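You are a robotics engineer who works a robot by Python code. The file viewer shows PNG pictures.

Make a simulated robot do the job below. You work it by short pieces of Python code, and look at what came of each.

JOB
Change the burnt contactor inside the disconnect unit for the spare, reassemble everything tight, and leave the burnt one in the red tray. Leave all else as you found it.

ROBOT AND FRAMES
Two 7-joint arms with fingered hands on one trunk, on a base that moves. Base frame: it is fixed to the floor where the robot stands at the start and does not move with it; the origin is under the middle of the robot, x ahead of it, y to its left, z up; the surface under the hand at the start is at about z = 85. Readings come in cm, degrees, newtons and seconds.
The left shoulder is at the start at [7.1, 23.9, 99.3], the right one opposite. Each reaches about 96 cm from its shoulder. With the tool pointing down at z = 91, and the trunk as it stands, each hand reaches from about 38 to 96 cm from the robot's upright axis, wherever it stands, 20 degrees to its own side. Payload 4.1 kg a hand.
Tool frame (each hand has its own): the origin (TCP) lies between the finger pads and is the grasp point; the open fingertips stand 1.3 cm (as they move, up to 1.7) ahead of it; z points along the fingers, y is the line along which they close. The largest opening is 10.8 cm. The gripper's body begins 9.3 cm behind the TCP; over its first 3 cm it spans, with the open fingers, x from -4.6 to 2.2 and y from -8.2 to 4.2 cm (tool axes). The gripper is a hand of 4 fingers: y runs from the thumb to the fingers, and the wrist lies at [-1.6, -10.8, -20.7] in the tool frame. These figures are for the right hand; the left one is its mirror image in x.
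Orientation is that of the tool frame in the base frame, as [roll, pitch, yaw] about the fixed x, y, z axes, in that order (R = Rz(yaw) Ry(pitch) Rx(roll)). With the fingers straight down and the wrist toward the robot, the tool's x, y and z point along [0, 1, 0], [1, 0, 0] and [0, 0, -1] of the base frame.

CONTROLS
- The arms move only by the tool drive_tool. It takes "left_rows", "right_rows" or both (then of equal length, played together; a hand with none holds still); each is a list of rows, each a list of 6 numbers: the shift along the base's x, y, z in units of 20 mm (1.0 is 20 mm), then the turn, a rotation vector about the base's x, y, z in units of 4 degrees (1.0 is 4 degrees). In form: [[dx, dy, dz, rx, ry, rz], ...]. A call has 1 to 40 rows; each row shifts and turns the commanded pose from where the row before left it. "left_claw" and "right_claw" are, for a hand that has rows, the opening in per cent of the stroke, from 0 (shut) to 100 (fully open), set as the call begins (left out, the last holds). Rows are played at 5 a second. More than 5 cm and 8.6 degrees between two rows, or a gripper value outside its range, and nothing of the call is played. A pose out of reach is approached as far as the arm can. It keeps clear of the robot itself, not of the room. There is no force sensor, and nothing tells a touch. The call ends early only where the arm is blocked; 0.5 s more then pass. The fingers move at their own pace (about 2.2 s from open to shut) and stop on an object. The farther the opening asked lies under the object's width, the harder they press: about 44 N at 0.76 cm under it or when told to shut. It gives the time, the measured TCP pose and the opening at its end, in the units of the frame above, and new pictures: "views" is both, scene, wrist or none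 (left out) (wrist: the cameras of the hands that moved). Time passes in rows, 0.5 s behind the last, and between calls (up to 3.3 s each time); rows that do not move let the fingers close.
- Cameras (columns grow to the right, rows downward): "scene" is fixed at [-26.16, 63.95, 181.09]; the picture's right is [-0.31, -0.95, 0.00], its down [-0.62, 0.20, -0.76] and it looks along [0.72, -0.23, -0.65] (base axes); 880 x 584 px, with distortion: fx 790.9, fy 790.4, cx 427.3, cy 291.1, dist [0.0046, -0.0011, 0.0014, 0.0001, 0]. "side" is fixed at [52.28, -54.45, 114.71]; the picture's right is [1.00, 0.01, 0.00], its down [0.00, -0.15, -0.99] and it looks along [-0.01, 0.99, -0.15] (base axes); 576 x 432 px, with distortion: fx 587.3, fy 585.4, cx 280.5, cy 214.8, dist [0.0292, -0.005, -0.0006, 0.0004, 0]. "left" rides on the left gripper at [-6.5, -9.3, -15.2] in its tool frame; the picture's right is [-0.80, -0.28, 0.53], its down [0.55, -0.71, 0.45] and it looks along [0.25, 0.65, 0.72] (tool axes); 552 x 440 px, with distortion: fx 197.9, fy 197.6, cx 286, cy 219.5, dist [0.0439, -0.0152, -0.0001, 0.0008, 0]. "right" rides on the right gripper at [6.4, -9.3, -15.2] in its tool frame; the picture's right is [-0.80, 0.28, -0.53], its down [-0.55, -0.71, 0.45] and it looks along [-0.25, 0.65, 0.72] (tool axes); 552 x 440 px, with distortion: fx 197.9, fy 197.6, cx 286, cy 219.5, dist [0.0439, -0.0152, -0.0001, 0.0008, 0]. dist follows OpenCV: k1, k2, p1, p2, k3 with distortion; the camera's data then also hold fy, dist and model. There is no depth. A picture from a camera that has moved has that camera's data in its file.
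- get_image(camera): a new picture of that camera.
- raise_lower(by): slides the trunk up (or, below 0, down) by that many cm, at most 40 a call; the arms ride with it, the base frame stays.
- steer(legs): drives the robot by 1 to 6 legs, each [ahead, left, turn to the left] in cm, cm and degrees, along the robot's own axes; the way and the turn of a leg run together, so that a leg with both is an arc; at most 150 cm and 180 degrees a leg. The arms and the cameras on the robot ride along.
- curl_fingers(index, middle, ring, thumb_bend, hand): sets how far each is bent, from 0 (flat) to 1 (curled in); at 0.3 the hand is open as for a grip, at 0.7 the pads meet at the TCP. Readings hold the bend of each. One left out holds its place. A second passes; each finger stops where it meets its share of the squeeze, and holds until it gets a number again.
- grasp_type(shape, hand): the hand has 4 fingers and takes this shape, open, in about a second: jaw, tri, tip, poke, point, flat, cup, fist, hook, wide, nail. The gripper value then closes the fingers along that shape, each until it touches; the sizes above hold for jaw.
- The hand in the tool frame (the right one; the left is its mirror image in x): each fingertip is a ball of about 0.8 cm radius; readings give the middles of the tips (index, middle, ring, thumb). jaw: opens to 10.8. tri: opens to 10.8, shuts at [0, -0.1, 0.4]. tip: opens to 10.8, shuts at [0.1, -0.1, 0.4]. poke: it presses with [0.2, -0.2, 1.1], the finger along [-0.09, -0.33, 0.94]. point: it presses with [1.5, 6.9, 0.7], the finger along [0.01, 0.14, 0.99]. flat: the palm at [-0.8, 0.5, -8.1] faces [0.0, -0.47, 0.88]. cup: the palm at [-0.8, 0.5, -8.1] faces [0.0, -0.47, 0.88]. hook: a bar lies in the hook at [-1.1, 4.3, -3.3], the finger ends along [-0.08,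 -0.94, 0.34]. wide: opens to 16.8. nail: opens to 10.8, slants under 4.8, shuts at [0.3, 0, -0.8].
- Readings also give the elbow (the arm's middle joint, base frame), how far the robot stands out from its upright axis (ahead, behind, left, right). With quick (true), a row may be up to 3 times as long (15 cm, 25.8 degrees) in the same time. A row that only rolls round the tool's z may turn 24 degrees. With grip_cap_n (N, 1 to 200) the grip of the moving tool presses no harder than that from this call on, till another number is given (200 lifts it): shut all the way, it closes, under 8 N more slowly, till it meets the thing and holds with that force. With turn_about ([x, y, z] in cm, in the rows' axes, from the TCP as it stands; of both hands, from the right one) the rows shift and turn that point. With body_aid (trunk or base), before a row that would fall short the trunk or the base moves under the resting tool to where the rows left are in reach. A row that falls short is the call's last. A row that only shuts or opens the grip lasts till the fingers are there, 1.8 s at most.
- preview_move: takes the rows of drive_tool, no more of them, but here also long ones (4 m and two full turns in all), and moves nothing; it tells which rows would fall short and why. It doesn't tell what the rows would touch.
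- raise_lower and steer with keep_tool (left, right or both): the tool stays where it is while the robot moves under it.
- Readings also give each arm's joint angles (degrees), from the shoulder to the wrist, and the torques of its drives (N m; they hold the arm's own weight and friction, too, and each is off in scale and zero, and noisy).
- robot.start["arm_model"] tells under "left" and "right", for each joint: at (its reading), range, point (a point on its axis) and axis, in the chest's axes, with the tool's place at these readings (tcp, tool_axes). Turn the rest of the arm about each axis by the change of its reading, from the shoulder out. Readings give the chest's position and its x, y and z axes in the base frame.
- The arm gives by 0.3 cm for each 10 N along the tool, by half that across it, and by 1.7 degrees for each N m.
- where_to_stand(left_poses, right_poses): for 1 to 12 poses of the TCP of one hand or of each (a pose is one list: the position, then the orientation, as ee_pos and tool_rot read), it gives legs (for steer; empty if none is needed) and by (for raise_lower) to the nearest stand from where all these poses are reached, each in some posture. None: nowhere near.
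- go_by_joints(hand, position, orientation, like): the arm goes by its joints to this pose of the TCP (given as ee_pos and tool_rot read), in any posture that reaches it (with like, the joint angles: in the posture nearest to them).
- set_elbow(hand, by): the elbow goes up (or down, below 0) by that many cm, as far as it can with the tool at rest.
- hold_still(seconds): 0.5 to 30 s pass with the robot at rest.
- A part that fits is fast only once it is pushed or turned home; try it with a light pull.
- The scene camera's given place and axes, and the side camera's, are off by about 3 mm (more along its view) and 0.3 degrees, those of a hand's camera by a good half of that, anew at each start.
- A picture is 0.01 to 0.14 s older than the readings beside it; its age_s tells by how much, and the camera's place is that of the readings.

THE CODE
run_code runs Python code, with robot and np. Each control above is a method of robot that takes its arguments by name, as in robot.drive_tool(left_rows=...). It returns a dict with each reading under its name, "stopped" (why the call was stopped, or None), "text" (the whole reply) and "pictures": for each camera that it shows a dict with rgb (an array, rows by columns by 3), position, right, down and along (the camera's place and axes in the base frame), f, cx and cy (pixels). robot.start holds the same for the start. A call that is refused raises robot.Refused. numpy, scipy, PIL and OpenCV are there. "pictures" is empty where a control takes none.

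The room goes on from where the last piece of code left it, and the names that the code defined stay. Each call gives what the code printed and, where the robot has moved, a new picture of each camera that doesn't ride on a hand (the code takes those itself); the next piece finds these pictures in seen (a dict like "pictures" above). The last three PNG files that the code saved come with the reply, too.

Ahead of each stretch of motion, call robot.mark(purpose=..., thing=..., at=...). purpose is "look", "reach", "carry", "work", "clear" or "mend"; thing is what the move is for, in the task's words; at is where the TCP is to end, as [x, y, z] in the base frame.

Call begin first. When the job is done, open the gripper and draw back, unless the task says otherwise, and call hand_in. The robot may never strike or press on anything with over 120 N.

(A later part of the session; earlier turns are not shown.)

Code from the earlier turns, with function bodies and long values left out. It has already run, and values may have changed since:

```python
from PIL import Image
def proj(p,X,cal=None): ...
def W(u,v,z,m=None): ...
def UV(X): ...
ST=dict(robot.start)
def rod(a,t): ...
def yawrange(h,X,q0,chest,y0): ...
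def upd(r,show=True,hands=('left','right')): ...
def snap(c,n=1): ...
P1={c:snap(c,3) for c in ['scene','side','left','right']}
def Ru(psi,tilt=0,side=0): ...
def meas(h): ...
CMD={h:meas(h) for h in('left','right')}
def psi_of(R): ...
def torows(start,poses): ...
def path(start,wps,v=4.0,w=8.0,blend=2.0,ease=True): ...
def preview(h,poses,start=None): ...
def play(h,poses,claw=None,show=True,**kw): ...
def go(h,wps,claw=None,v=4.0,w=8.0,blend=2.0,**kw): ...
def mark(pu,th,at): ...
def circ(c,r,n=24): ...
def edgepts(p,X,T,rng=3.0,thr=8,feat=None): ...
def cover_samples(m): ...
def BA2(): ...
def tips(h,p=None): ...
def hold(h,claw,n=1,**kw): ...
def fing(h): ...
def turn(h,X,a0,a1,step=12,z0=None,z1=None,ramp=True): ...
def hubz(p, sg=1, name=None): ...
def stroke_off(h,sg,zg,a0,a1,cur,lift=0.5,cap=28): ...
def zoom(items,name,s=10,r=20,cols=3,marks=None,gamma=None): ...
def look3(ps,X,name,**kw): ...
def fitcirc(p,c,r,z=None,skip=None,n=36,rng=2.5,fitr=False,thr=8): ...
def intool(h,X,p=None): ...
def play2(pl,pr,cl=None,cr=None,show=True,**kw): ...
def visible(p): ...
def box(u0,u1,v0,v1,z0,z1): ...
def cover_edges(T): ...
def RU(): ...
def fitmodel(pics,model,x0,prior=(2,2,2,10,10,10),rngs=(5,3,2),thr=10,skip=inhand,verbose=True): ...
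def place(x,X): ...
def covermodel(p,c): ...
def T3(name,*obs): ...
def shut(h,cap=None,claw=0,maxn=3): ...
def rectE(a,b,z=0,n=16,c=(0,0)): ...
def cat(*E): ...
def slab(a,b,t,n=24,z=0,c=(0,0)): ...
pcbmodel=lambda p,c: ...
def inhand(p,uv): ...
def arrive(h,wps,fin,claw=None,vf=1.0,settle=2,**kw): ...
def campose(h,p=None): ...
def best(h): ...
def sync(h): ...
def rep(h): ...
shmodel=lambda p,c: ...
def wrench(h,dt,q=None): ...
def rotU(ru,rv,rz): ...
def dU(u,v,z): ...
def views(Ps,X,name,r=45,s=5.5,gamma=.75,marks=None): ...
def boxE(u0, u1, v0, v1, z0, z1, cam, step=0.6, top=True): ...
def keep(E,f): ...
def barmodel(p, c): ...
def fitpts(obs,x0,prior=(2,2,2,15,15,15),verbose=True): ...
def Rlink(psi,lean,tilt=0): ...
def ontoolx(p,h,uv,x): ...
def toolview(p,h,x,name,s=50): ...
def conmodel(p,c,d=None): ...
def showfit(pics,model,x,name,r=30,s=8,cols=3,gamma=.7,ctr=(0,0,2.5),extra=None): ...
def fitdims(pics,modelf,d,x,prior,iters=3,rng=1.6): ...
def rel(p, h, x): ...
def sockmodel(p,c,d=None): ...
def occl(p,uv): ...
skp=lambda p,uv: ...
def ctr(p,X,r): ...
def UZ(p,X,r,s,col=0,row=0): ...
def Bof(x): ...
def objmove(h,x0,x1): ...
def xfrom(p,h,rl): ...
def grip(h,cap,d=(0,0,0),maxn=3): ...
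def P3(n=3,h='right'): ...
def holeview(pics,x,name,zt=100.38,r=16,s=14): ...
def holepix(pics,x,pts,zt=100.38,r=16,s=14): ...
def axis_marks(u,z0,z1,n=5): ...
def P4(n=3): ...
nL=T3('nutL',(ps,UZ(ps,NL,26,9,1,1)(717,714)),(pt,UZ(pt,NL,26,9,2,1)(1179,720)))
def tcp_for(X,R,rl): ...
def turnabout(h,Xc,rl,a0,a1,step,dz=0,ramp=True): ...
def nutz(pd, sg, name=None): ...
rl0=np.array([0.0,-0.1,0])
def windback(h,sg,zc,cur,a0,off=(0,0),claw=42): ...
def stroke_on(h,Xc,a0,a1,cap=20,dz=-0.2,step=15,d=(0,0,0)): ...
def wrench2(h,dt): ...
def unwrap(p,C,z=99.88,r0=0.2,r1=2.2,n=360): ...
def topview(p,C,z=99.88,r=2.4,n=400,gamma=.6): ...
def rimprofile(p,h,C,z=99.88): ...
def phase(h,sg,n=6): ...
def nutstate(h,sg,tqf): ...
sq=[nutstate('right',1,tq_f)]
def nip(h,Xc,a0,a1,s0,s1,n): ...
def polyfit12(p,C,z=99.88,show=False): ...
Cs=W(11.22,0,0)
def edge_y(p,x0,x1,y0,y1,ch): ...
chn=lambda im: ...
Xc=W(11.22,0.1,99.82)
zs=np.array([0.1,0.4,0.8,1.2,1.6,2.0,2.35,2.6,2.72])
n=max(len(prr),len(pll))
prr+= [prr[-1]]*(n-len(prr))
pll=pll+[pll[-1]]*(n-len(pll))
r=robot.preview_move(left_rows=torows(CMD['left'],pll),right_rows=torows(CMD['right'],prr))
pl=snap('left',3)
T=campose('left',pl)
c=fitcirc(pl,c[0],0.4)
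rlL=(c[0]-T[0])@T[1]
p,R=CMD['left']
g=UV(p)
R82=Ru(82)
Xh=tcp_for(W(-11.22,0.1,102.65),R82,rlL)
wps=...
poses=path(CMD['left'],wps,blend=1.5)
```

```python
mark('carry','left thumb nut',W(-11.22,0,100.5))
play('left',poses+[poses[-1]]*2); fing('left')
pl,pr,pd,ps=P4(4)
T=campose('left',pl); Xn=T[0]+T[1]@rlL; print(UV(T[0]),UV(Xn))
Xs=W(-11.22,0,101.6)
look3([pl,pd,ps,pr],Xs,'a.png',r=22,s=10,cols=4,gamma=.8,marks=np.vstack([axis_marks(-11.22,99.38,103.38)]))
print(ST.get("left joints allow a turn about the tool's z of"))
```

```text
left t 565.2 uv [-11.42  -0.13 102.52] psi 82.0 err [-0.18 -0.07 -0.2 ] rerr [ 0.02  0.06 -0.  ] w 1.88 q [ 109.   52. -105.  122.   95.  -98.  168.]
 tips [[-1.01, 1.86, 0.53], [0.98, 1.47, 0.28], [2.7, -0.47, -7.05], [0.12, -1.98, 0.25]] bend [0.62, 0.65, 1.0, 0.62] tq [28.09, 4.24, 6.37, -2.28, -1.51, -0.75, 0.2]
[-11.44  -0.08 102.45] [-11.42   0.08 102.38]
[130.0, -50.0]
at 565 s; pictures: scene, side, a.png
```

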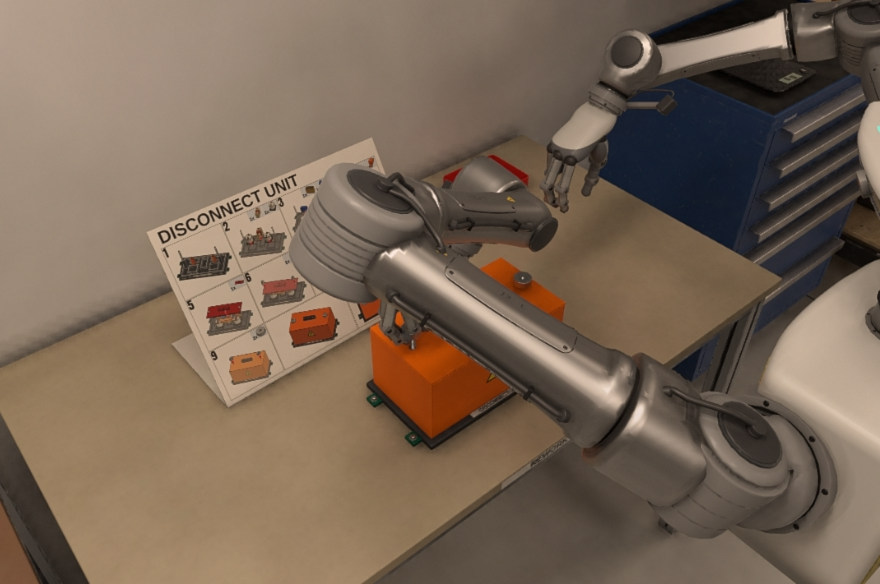

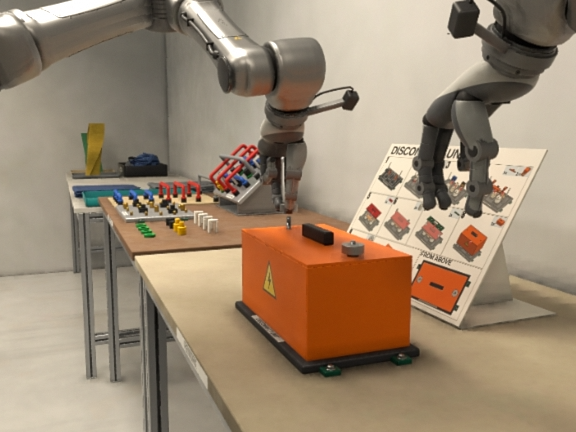

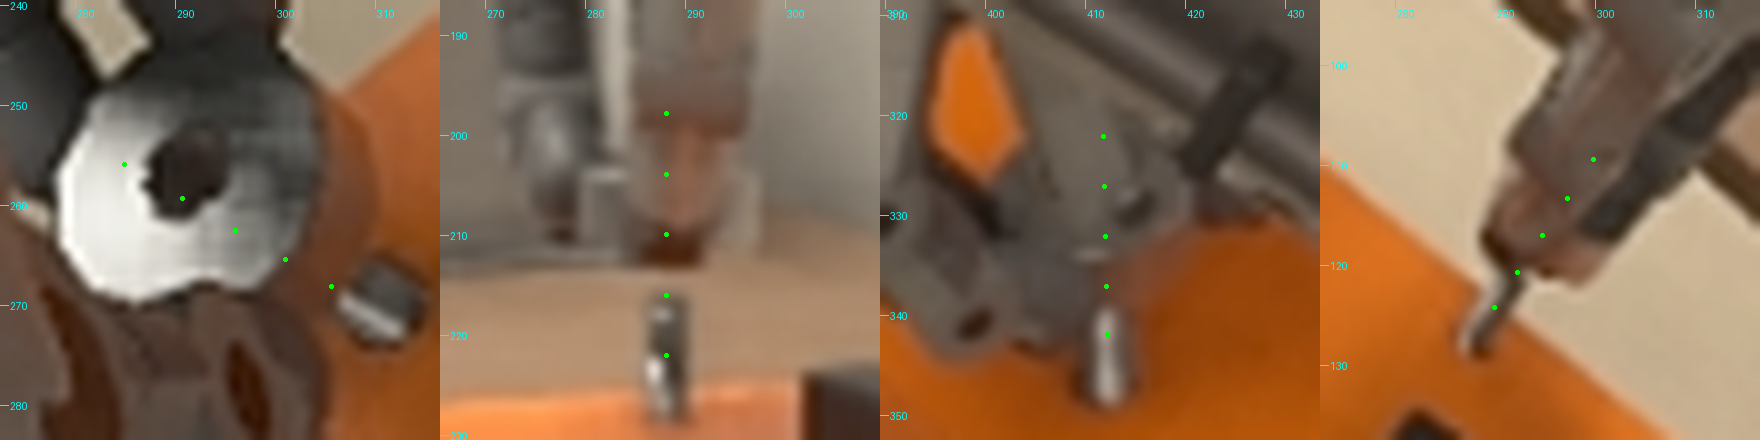

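```python
tq_free=np.array(ST['left_joint torques'])
p,R=CMD['left']; p2=p+dU(0.14,-0.08,0)
play('left',[(p2+dU(0,0,-z),R) for z in (0.05,0.2,0.4,0.6,0.8,0.98)]); fing('left')
print('F',wrench('left',np.array(ST['left_joint torques'])-tq_free)[:2])
pl,pr,pd,ps=P4(4)
look3([pl,pd,ps],W(-11.22,0,101),'a.png',r=22,s=10,cols=4,gamma=.8,marks=np.vstack([axis_marks(-11.22,99.38,102.38,4)]))
```

```text
left t 566.9 uv [-11.24  -0.26 101.57] psi 82.0 err [-0.14 -0.12 -0.18] rerr [ 0.04  0.12 -0.  ] w 1.88 q [ 108.   51. -105.  122.   94.  -97.  168.]
 tips [[-1.01, 1.86, 0.53], [1.0, 1.54, 0.36], [2.7, -0.47, -7.05], [0.12, -1.98, 0.25]] bend [0.62, 0.65, 1.0, 0.62] tq [29.03, 4.18, 6.22, -2.07, -1.42, -0.84, 0.31]
F (array([ 0.05, -0.88,  0.98]), array([0.08, 0.  , 0.09]))
at 567 s; pictures: scene, side, a.png
```

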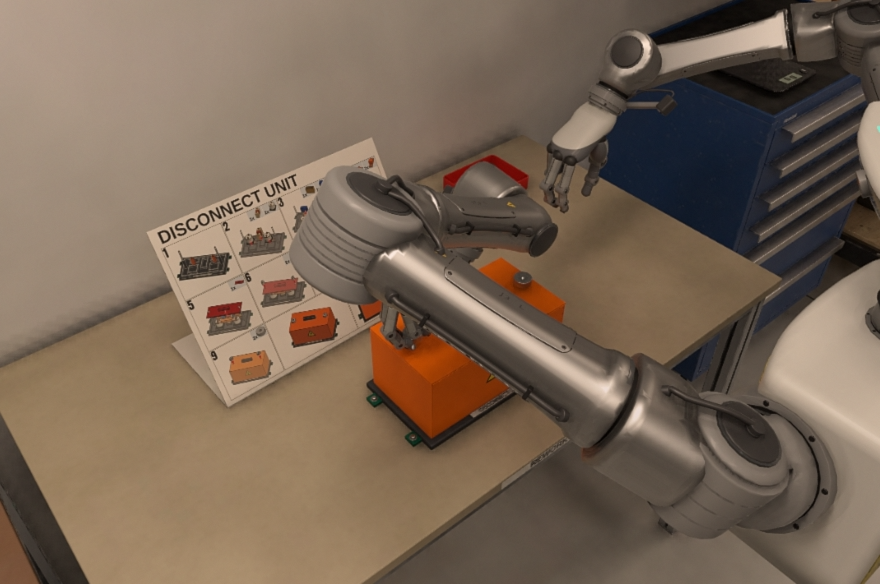

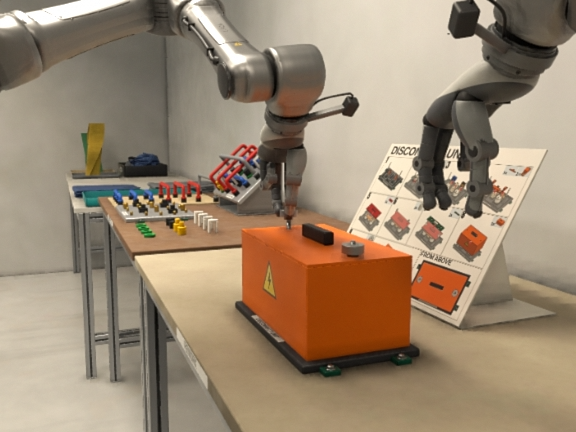

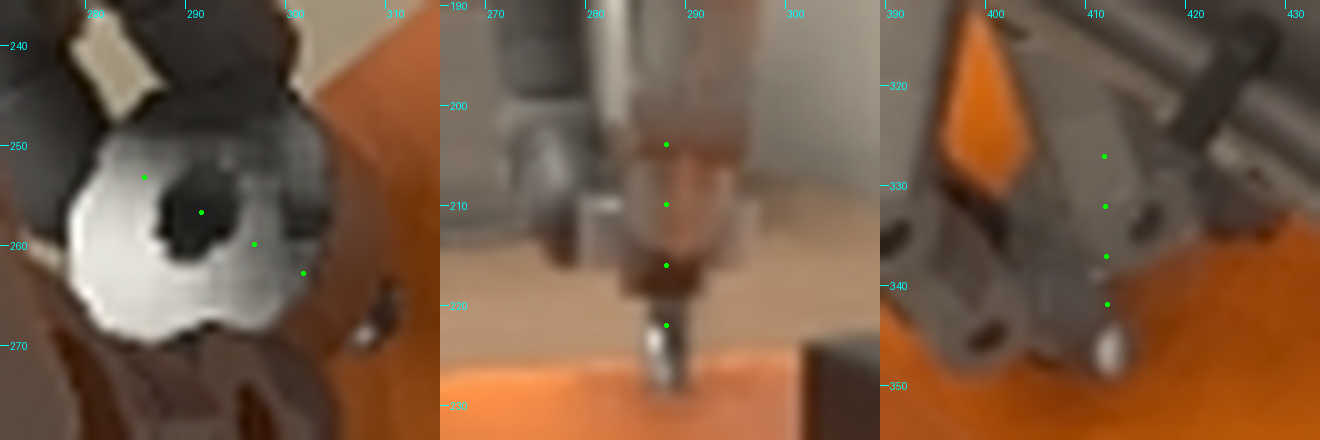

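```python
mark('work','left thumb nut',W(-11.22,0,99.95))
p,R=CMD['left']
play('left',[(p+dU(0.0,0.02,-z),R) for z in (0.25,0.55,0.85,1.05,1.18)]); fing('left')
print('F',wrench('left',np.array(ST['left_joint torques'])-tq_free)[:2])
pl,pr,pd,ps=P4(4)
look3([pl,pd,ps],W(-11.22,0,100),'a.png',r=22,s=10,cols=4,gamma=.8,marks=np.vstack([axis_marks(-11.22,98.38,101.38,4)]))
p,R=CMD['left']; rlN=np.array([-0.17,-0.03,0]); Xc=p+R@rlN; print(UV(Xc))
XcL=W(-11.17,-0.03,UV(Xc)[2])
poses=turnabout('left',XcL,rlN,82,-230,15,dz=-0.12)
r=robot.preview_move(left_rows=torows(CMD['left'],poses)); print(r['text'][:300])
```

```text
left t 568.4 uv [-11.26  -0.27 100.48] psi 82.5 err [-0.16 -0.15 -0.08] rerr [0.17 0.1  0.45] w 1.85 q [ 107.   51. -105.  122.   93.  -97.  169.]
 tips [[-1.15, 1.8, 0.52], [1.05, 1.46, 0.26], [2.7, -0.47, -7.05], [0.12, -1.98, 0.25]] bend [0.62, 0.66, 1.0, 0.61] tq [28.04, 4.99, 5.24, -1.24, -0.84, -0.91, 0.13]
F (array([-1.42, -2.83, -0.17]), array([ 0.03, -0.06,  0.01]))
[-11.05   0.05 100.56]
every row is in reach
left fingertips at the last pose, as now bent (base frame): [[51.5, 42.3, 99.8], [50.8, 40.3, 100.0], [51.7, 37.9, 107.4], [54.2, 39.5, 100.0]]
at 568 s; pictures: scene, side, a.png
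```

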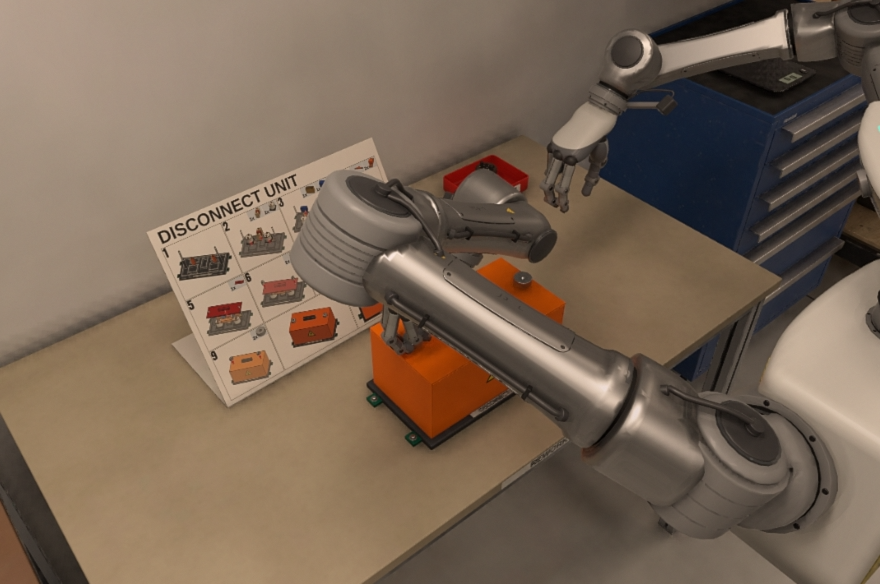

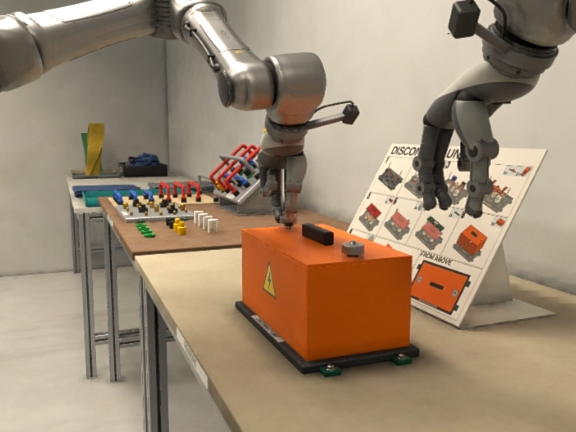

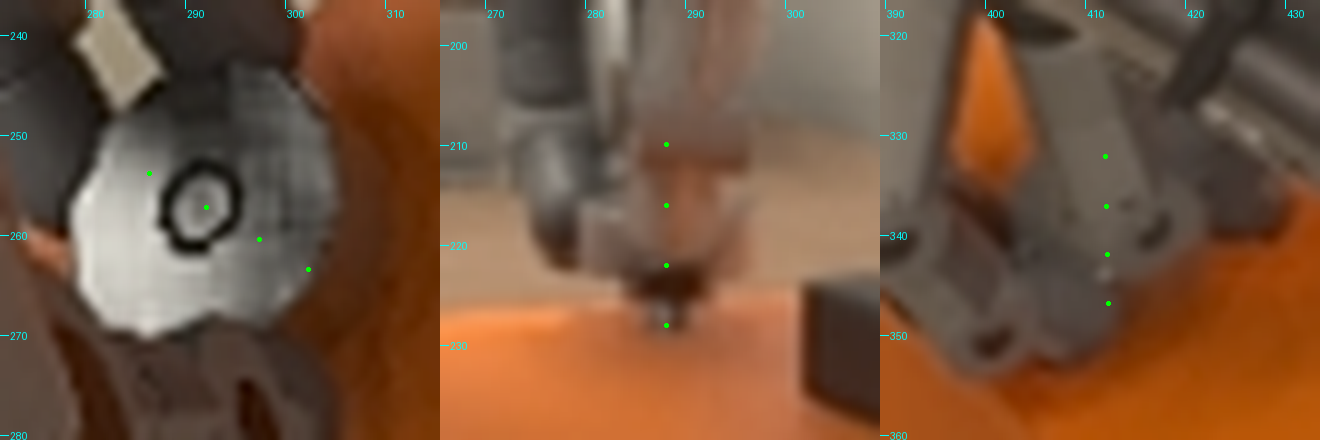

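```python
XcL=W(-11.15,0.0,100.47)
poses=turnabout('left',XcL,rlN,82,-230,15,dz=-0.15)
play('left',poses); fing('left')
pl,pr,pd,ps=P4(4)
look3([pl,pd,ps,P1['side']],W(-11.22,0,100),'a.png',r=20,s=11,cols=4,gamma=.8,marks=np.vstack([axis_marks(-11.22,98.38,101.38,4)]))
```

```text
left t 573.4 uv [-11.13  -0.27 100.36] psi 130.4 err [-0.07 -0.12  0.04] rerr [-0.27 -0.05  0.35] w 1.96 q [  99.   48.  -93.  104.  116. -107. -158.]
 tips [[-0.91, 1.69, 0.43], [1.05, 1.32, 0.29], [2.7, -0.47, -7.05], [0.09, -2.06, 0.26]] bend [0.64, 0.67, 1.0, 0.6] tq [26.18, 4.64, 4.26, -0.61, 0.84, -1.07, 0.15]
at 573 s; pictures: scene, side, a.png
```

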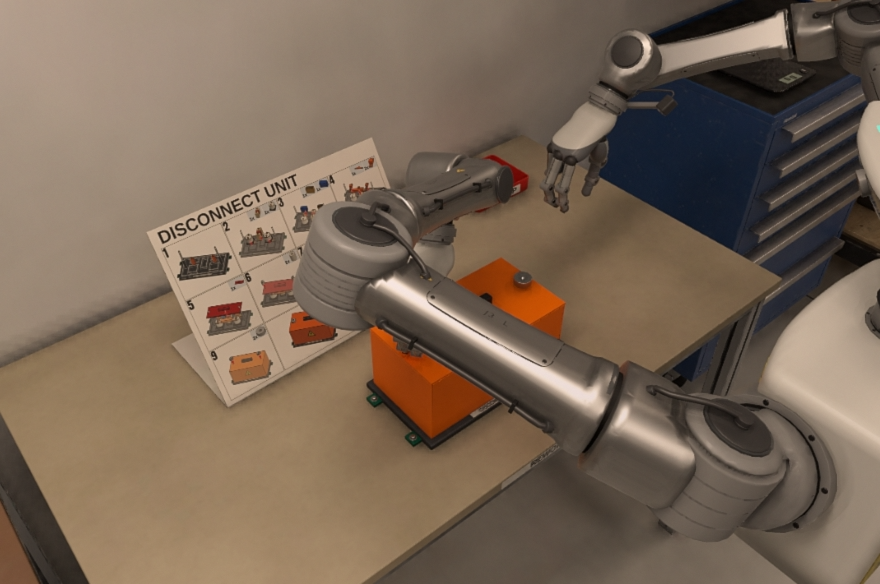

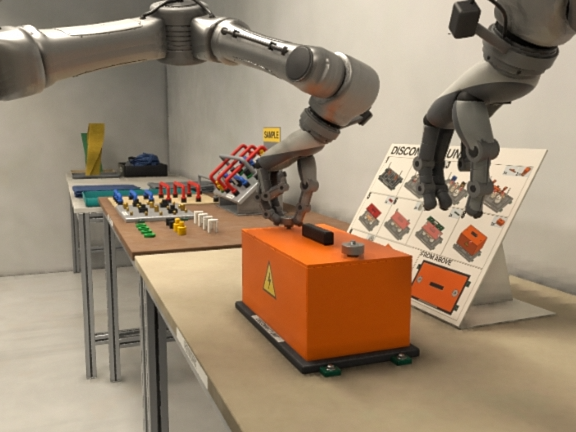

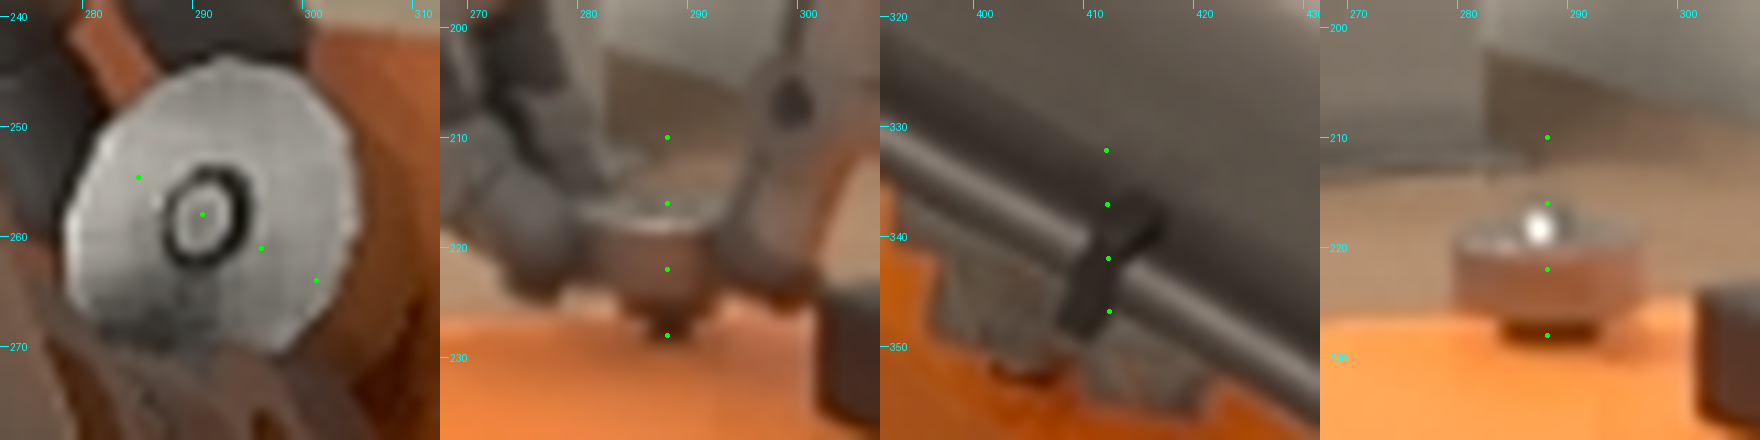

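```python
XcL=windback('left',-1,100.42,-230,82,off=(0.1,0.08))
pl=snap('left',4); T=campose('left',pl); c=rimprofile(pl,'left',W(-11.22,0,0),100.3)[0]; print('nut in tool',((c-T[0])@T[1]).round(2),UV(T[0]))
XcL=stroke_on('left',XcL,82,-230,dz=-0.2)
pl,pr,pd,ps=P4(4)
look3([pl,pd,P1['side']],W(-11.22,0,100),'a.png',r=20,s=11,cols=4,gamma=.8,marks=np.vstack([axis_marks(-11.22,98.38,101.38,4)]))
```

```text
left t 579.9 uv [-11.35  -0.12 100.26] psi 82.1 err [-0.13 -0.21 -0.16] rerr [-0.03 -0.28  0.12] w 4.6 q [ 107.   51. -106.  122.   92.  -96.  169.]
nut in tool [-0.11 -0.19 -0.06] [-11.3   -0.08 100.24]
 tips [[-0.91, 1.78, 0.37], [0.94, 1.25, 0.4], [2.65, -0.74, -6.37], [0.2, -1.86, 0.27]] bend [0.63, 0.66, 0.97, 0.61] tq [28.87, 4.51, 5.79, -1.94, -2.13, -1.0, 0.42]
left t 586.6 uv [-11.1   -0.24 100.19] psi 130.1 err [ 0.1  -0.26 -0.03] rerr [-0.73 -0.06  0.05] w 1.76 q [  98.   48.  -93.  103.  116. -107. -159.]
 tips [[-1.03, 1.67, 0.39], [0.99, 1.27, 0.35], [2.69, -0.54, -7.09], [0.2, -1.86, 0.27]] bend [0.64, 0.66, 1.0, 0.61] tq [30.42, 6.6, 5.51, -1.86, -2.25, -1.0, 0.52]
at 587 s; pictures: scene, side, a.png
```

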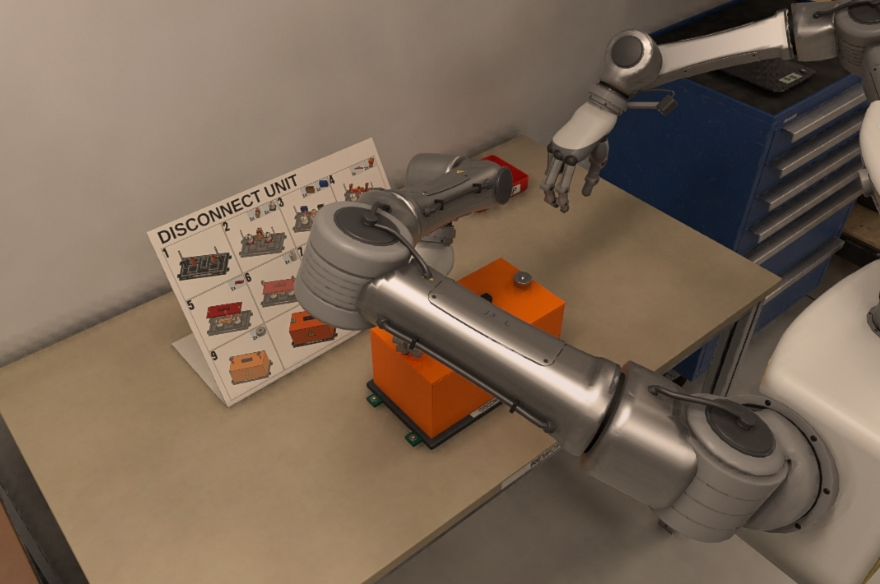

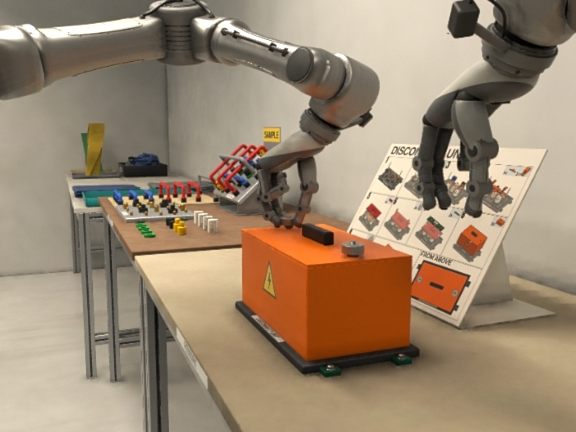

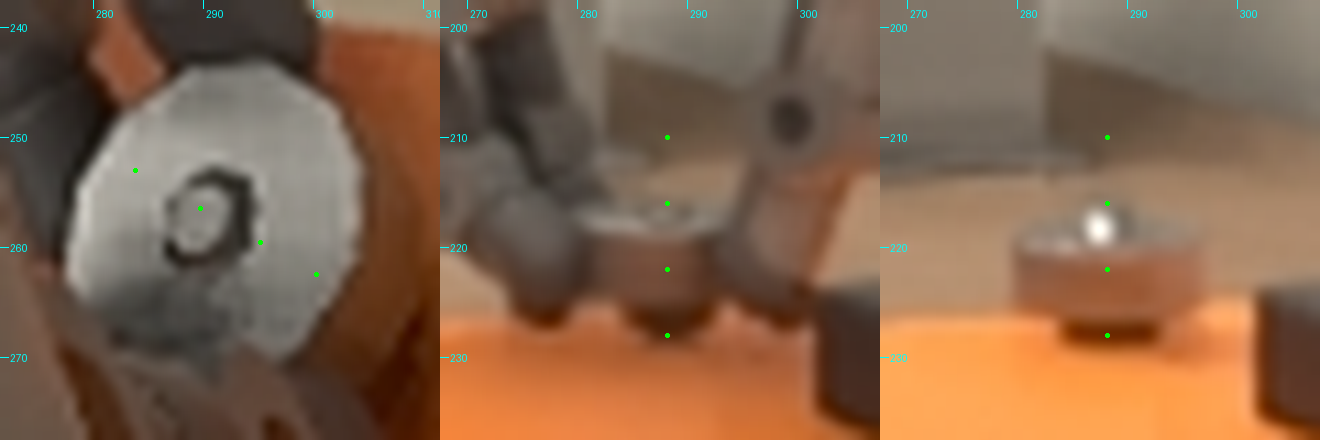

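```python
pics=[]
for z,dz in ((100.32,-0.15),(100.22,-0.12)):
    XcL=windback('left',-1,z,-230,82,off=(0.12,0.1))
    pl=snap('left',4); T=campose('left',pl); c=rimprofile(pl,'left',W(-11.22,0,0),z-0.12)[0]; print('nut in tool',((c-T[0])@T[1]).round(2),UV(T[0]))
    XcL=stroke_on('left',XcL,82,-230,dz=dz)
    pl,pd=snap('left',4),snap('side',4); pics+=[pl,pd,P1['side']]
    if ST.get('stopped') or ST['left_grip_width']<1.5 or ST['left_bend'][1]>0.7 or ST['left_bend'][0]>0.7: print('check'); break
look3(pics,W(-11.22,0,100),'a.png',r=20,s=11,cols=3,gamma=.8,marks=np.vstack([axis_marks(-11.22,98.38,101.38,4)]))
```

```text
left t 593.3 uv [-11.39  -0.02 100.13] psi 82.3 err [-0.19 -0.13 -0.19] rerr [0.09 0.1  0.26] w 4.57 q [ 109.   50. -108.  122.   93.  -95.  169.]
nut in tool [-0.12 -0.18 -0.06] [-11.43   0.05 100.14]
 tips [[-0.83, 1.69, 0.45], [0.9, 1.3, 0.45], [2.62, -0.77, -6.12], [0.15, -2.26, 0.26]] bend [0.63, 0.66, 0.96, 0.59] tq [28.93, 3.68, 6.78, -1.91, -1.83, -0.49, 0.32]
left t 599.9 uv [-11.22  -0.22 100.01] psi 129.7 err [-0.05 -0.26 -0.16] rerr [-0.37 -0.06 -0.32] w 1.7 q [ 100.   48.  -95.  103.  116. -106. -159.]
 tips [[-0.83, 1.61, 0.4], [1.08, 1.21, 0.39], [2.69, -0.45, -7.08], [0.12, -2.13, 0.26]] bend [0.64, 0.67, 1.0, 0.6] tq [30.44, 6.23, 5.85, -2.06, -2.45, -0.77, 0.39]
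left t 606.4 uv [-11.27   0.03 100.05] psi 82.3 err [-0.07 -0.08 -0.17] rerr [-0.04 -0.08  0.29] w 4.5 q [ 106.   51. -104.  122.   92.  -98.  169.]
nut in tool [-0.04 -0.07 -0.08] [-11.32   0.05 100.02]
 tips [[-0.97, 1.73, 0.52], [1.01, 1.46, 0.39], [2.72, -0.76, -6.16], [0.02, -2.09, 0.41]] bend [0.62, 0.65, 0.96, 0.61] tq [29.15, 3.62, 6.77, -1.85, -1.66, -0.63, 0.31]
left t 613.1 uv [-11.18  -0.2   99.83] psi 129.7 err [-0.   -0.23 -0.27] rerr [-0.19  0.14 -0.27] w 1.7 q [  99.   47.  -94.  103.  116. -106. -159.]
 tips [[-1.01, 1.58, 0.38], [0.97, 1.3, 0.44], [2.64, -0.46, -7.1], [0.02, -2.09, 0.41]] bend [0.64, 0.66, 1.0, 0.6] tq [28.67, 6.59, 6.19, -2.19, -1.39, -1.07, 0.48]
at 613 s; pictures: scene, side, a.png
```

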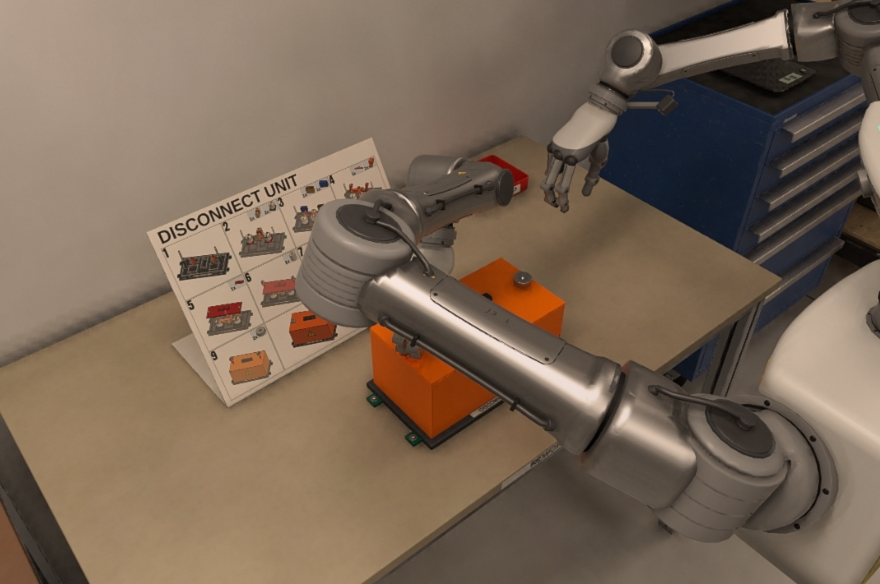

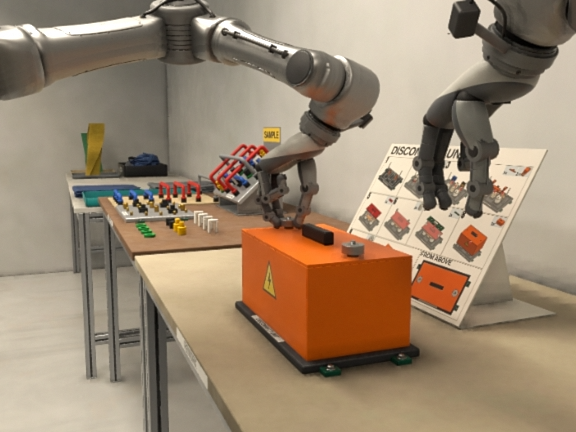

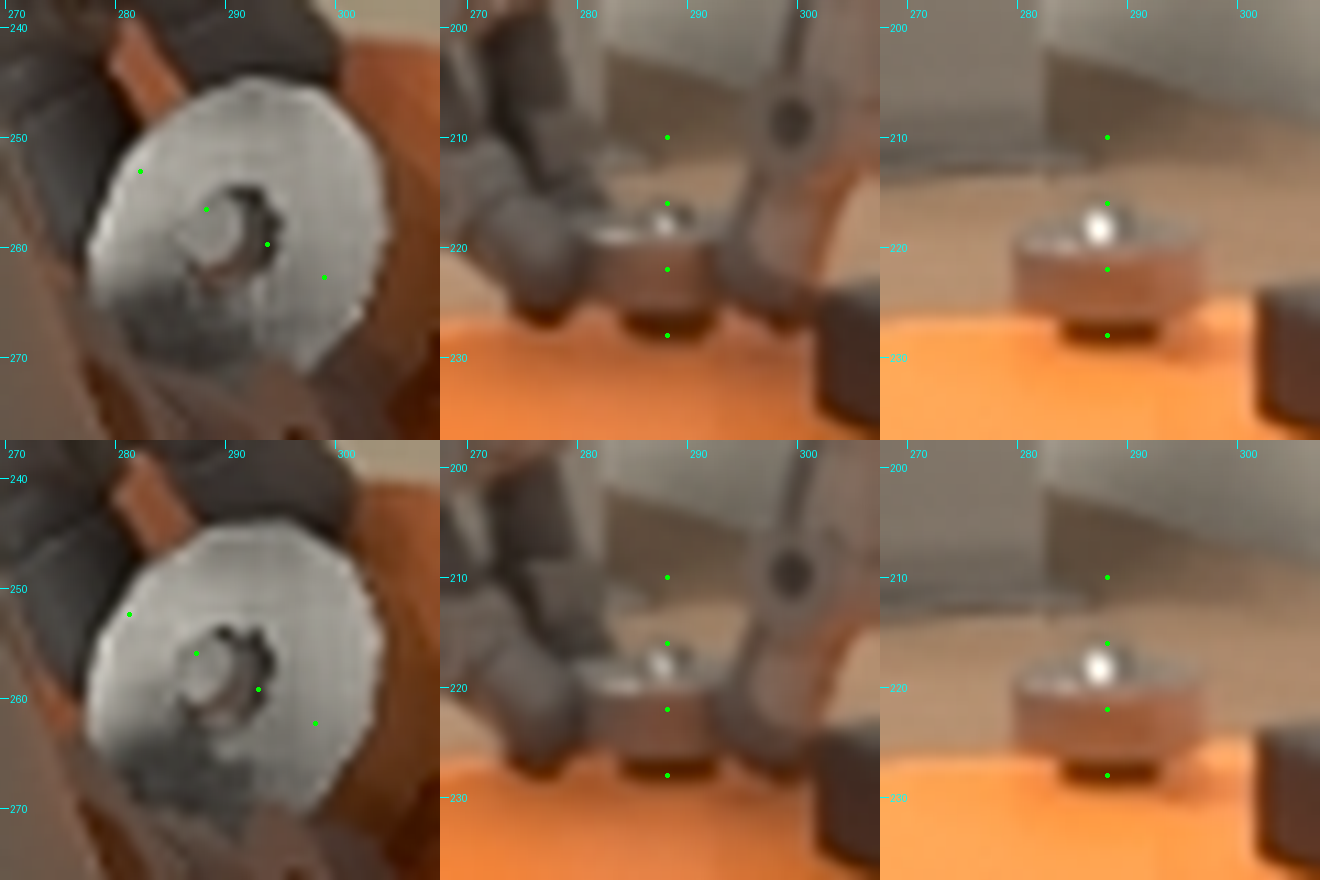

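```python
CL=W(-11.22,0,0)
XcL=windback('left',-1,100.2,-230,82,off=(0.1,0.1))
tqL82=np.array(ST['left_joint torques'])
p=nutstate('left',-1,tqL82); print(polyfit12(p,CL,99.95)[0]); sl=[p]
p_,R_=CMD['left']
play('left',[(p_,R_)],claw=0,grip_cap_n=22,show=False); fing('left')
play('left',turnabout('left',XcL,rl0,82,-140,15,dz=-0.07)); fing('left')
sl.append(nutstate('left',-1,np.array(ST['left_joint torques']))); print(polyfit12(sl[-1],CL,99.9)[0])
pd=snap('side',4)
look3([sl[0],sl[1],pd,P1['side']],W(-11.22,0,100),'a.png',r=20,s=11,cols=4,gamma=.8)
```

```text
left t 619.8 uv [-11.29  -0.08  99.96] psi 82.1 err [-0.07 -0.19 -0.24] rerr [-0.15 -0.03  0.08] w 4.54 q [ 105.   51. -103.  122.   91.  -98.  169.]
   psi 82.0 amp 0.016 phase 24.3 nut in tool [-0.08 -0.04  0.1 ] F tool [0. 0. 0.] Mz about stud 0.00
[(np.float64(0.013), np.float64(23.4), 168), (np.float64(0.019), np.float64(23.9), 172)]
 tips [[-0.88, 1.66, 0.31], [1.0, 1.51, 0.39], [2.7, -0.72, -6.16], [0.11, -2.21, 0.33]] bend [0.63, 0.65, 0.96, 0.6] tq [28.89, 3.82, 6.59, -1.83, -1.74, -0.6, 0.29]
left t 625.9 uv [-10.97   0.12  99.97] psi -140.2 err [ 0.08  0.09 -0.16] rerr [-0.29 -0.8  -0.16] w 1.7 q [ 91.  60. -86.  95. 139. -81. -95.]
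 tips [[-1.06, 1.68, 0.41], [0.99, 1.28, 0.42], [2.67, -0.44, -7.03], [0.05, -1.96, 0.29]] bend [0.63, 0.66, 1.0, 0.61] tq [28.01, 7.37, 4.4, -1.18, -0.68, -1.99, 0.73]
   psi -140.2 amp 0.013 phase 8.4 nut in tool [-0.1  -0.11  0.13] F tool [0. 0. 0.] Mz about stud 0.00
[(np.float64(0.013), np.float64(8.6), 144), (np.float64(0.015), np.float64(9.4), 141)]
at 626 s; pictures: scene, side, a.png
```

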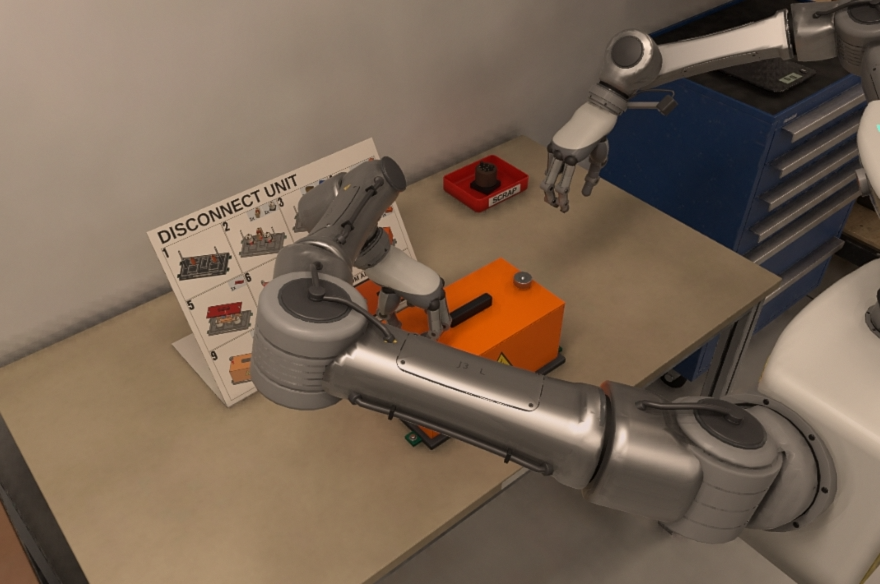

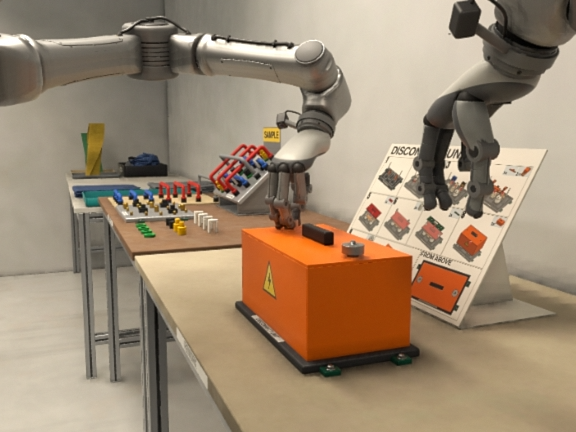

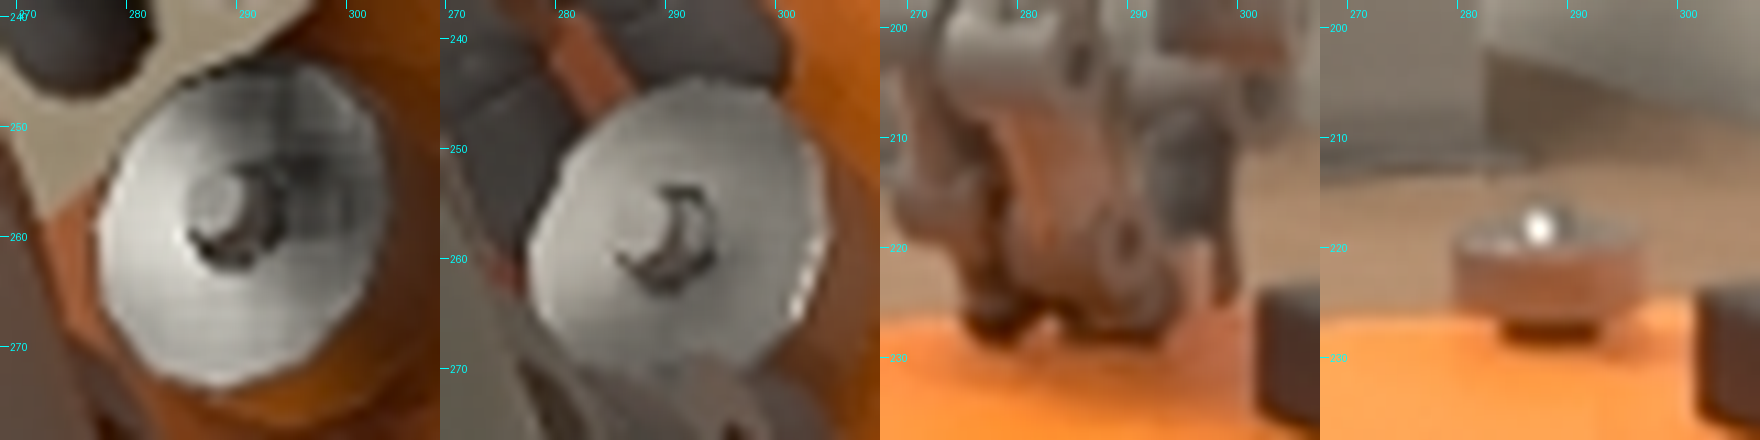

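```python
def inh(h,sg,z=99.88):
    p=snap(h,6); o,c=polyfit12(p,W(sg*11.22,0,0),z); T=campose(h,p); psi=psi_of(T[1])
    A=sum(a*np.exp(1j*np.radians(ph*12)) for a,ph,_ in o); ph=np.degrees(np.angle(A))/12%30
    print('   psi %.1f'%psi,'phase %.1f'%ph,'in hand %.1f'%((ph-psi)%30),'amp %.3f'%(abs(A)/2),'nut in tool',((c-T[0])@T[1]).round(2)); return p
XcL=XcL+np.array([0,0,-0.07])
play('left',turnabout('left',XcL,rl0,-140,-185,12)); fing('left')
sl.append(inh('left',-1))
```

```text
left t 627.4 uv [-10.95  -0.06  99.95] psi 175.4 err [ 0.18 -0.06 -0.18] rerr [-0.34 -0.28  0.35] w 1.66 q [  92.   51.  -84.   92.  131. -103. -125.]
 tips [[-1.06, 1.68, 0.41], [0.99, 1.28, 0.42], [2.67, -0.44, -7.03], [0.05, -1.96, 0.29]] bend [0.63, 0.66, 1.0, 0.61] tq [31.62, 8.36, 5.42, -1.36, -1.45, -2.07, 0.47]
   psi 175.3 phase 29.5 in hand 4.2 amp 0.006 nut in tool [-0.07 -0.15  0.09]
at 627 s; pictures: scene, side
```

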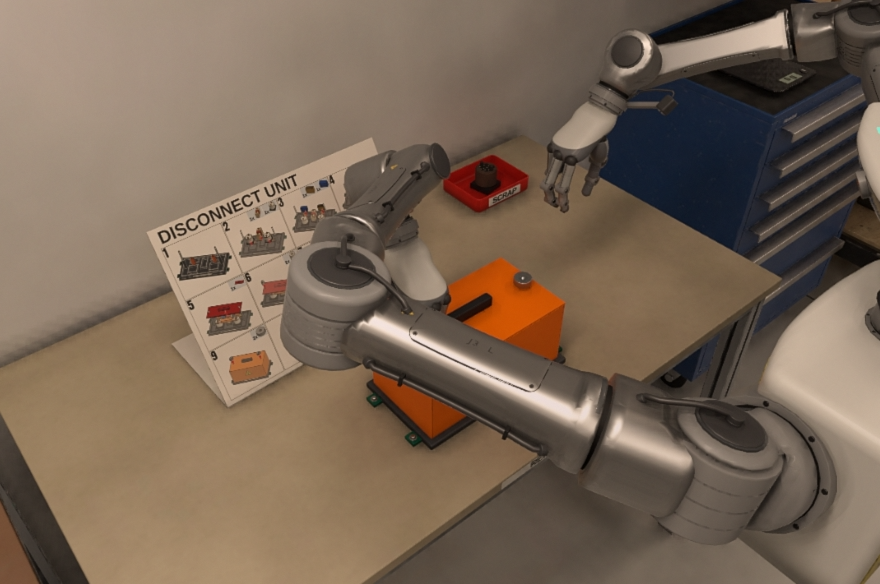

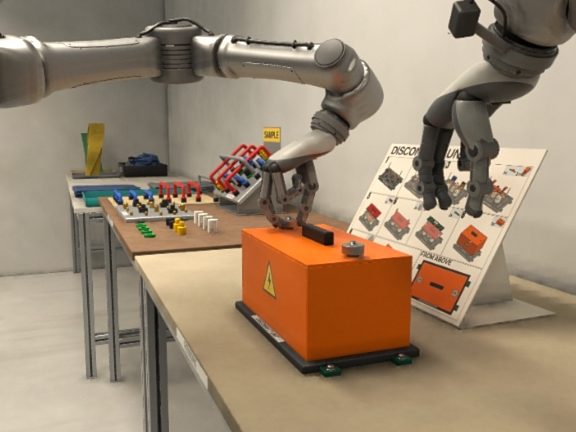

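```python
play('left',turnabout('left',XcL,rl0,-185,-230,12)); fing('left')
tqL=np.array(ST['left_joint torques'])
sl.append(inh('left',-1))
pd=snap('side',4)
look3(sl[-3:]+[pd,P1['side']],W(-11.22,0,100),'a.png',r=18,s=10,cols=5,gamma=.8)
```

```text
left t 628.9 uv [-11.03  -0.39  99.9 ] psi 130.0 err [ 0.16 -0.43 -0.23] rerr [-0.44 -0.04  0.03] w 1.61 q [ 101.   47.  -96.  103.  117. -105. -159.]
 tips [[-1.07, 1.58, 0.4], [0.91, 1.0, 0.32], [2.67, -0.44, -7.03], [0.05, -1.96, 0.29]] bend [0.64, 0.69, 1.0, 0.61] tq [32.12, 8.84, 4.69, -3.92, -4.23, -2.0, 0.84]
   psi 130.0 phase 7.6 in hand 27.6 amp 0.013 nut in tool [-0.41 -0.14  0.06]
at 629 s; pictures: scene, side, a.png
```

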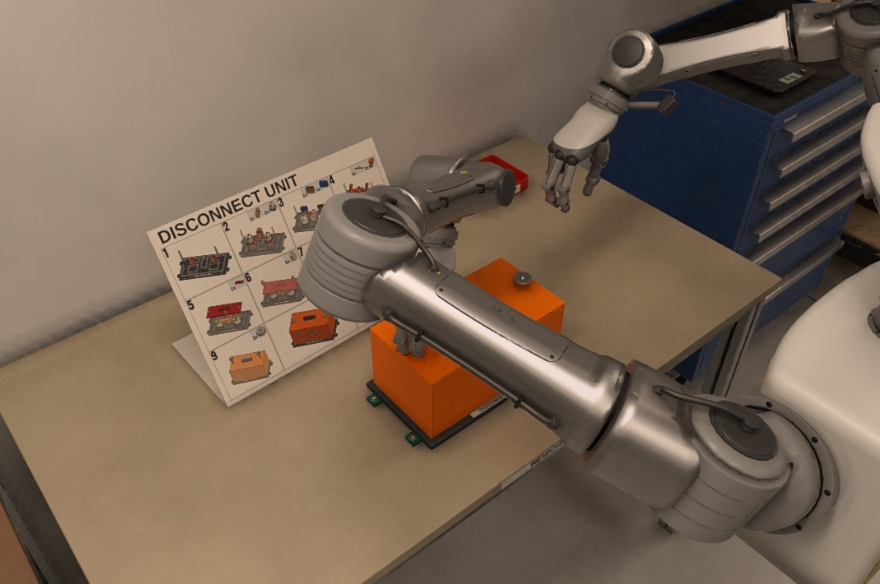

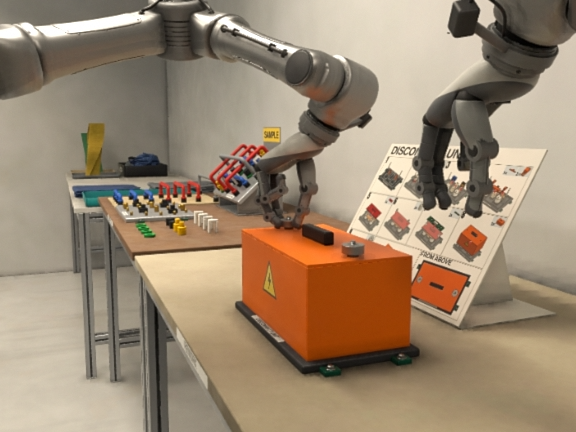

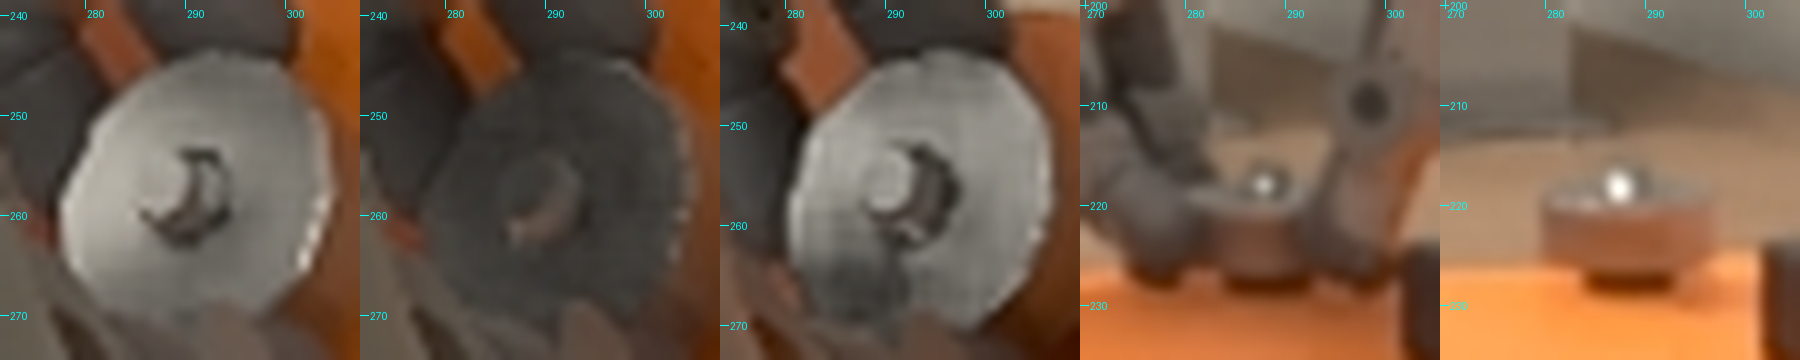

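```python
p_,R_=CMD['left']
play('left',[(p_,R_)]*3,claw=42,show=False)
print('load before opening',wrench2('left',tqL-np.array(ST['left_joint torques'])))
XcL=W(-11.22+0.02,0.08,100.18)
play('left',[(XcL-Ru(-225)@rl0,Ru(-225))]+turnabout('left',XcL,rl0,-225,-150,20))
tqf=np.array(ST['left_joint torques']); print(tqf)
sl.append(inh('left',-1)); print(UV(campose('left',sl[-1])[0]))
```

```text
load before opening (array([-8.6,  9.5, -0.3]), array([ 0.21,  0.21, -0.16]))
left t 632.3 uv [-11.37  -0.13  99.93] psi -149.7 err [-0.22 -0.13 -0.25] rerr [0.22 0.42 0.27] w 4.61 q [ 100.   56.  -99.   91.  145.  -83. -107.]
[30.88  5.01  7.47 -1.76  0.   -0.39  0.25]
   psi -149.7 phase 5.4 in hand 5.1 amp 0.011 nut in tool [ 0.28 -0.11  0.06]
[-11.39  -0.23  99.95]
at 632 s; pictures: scene, side
```

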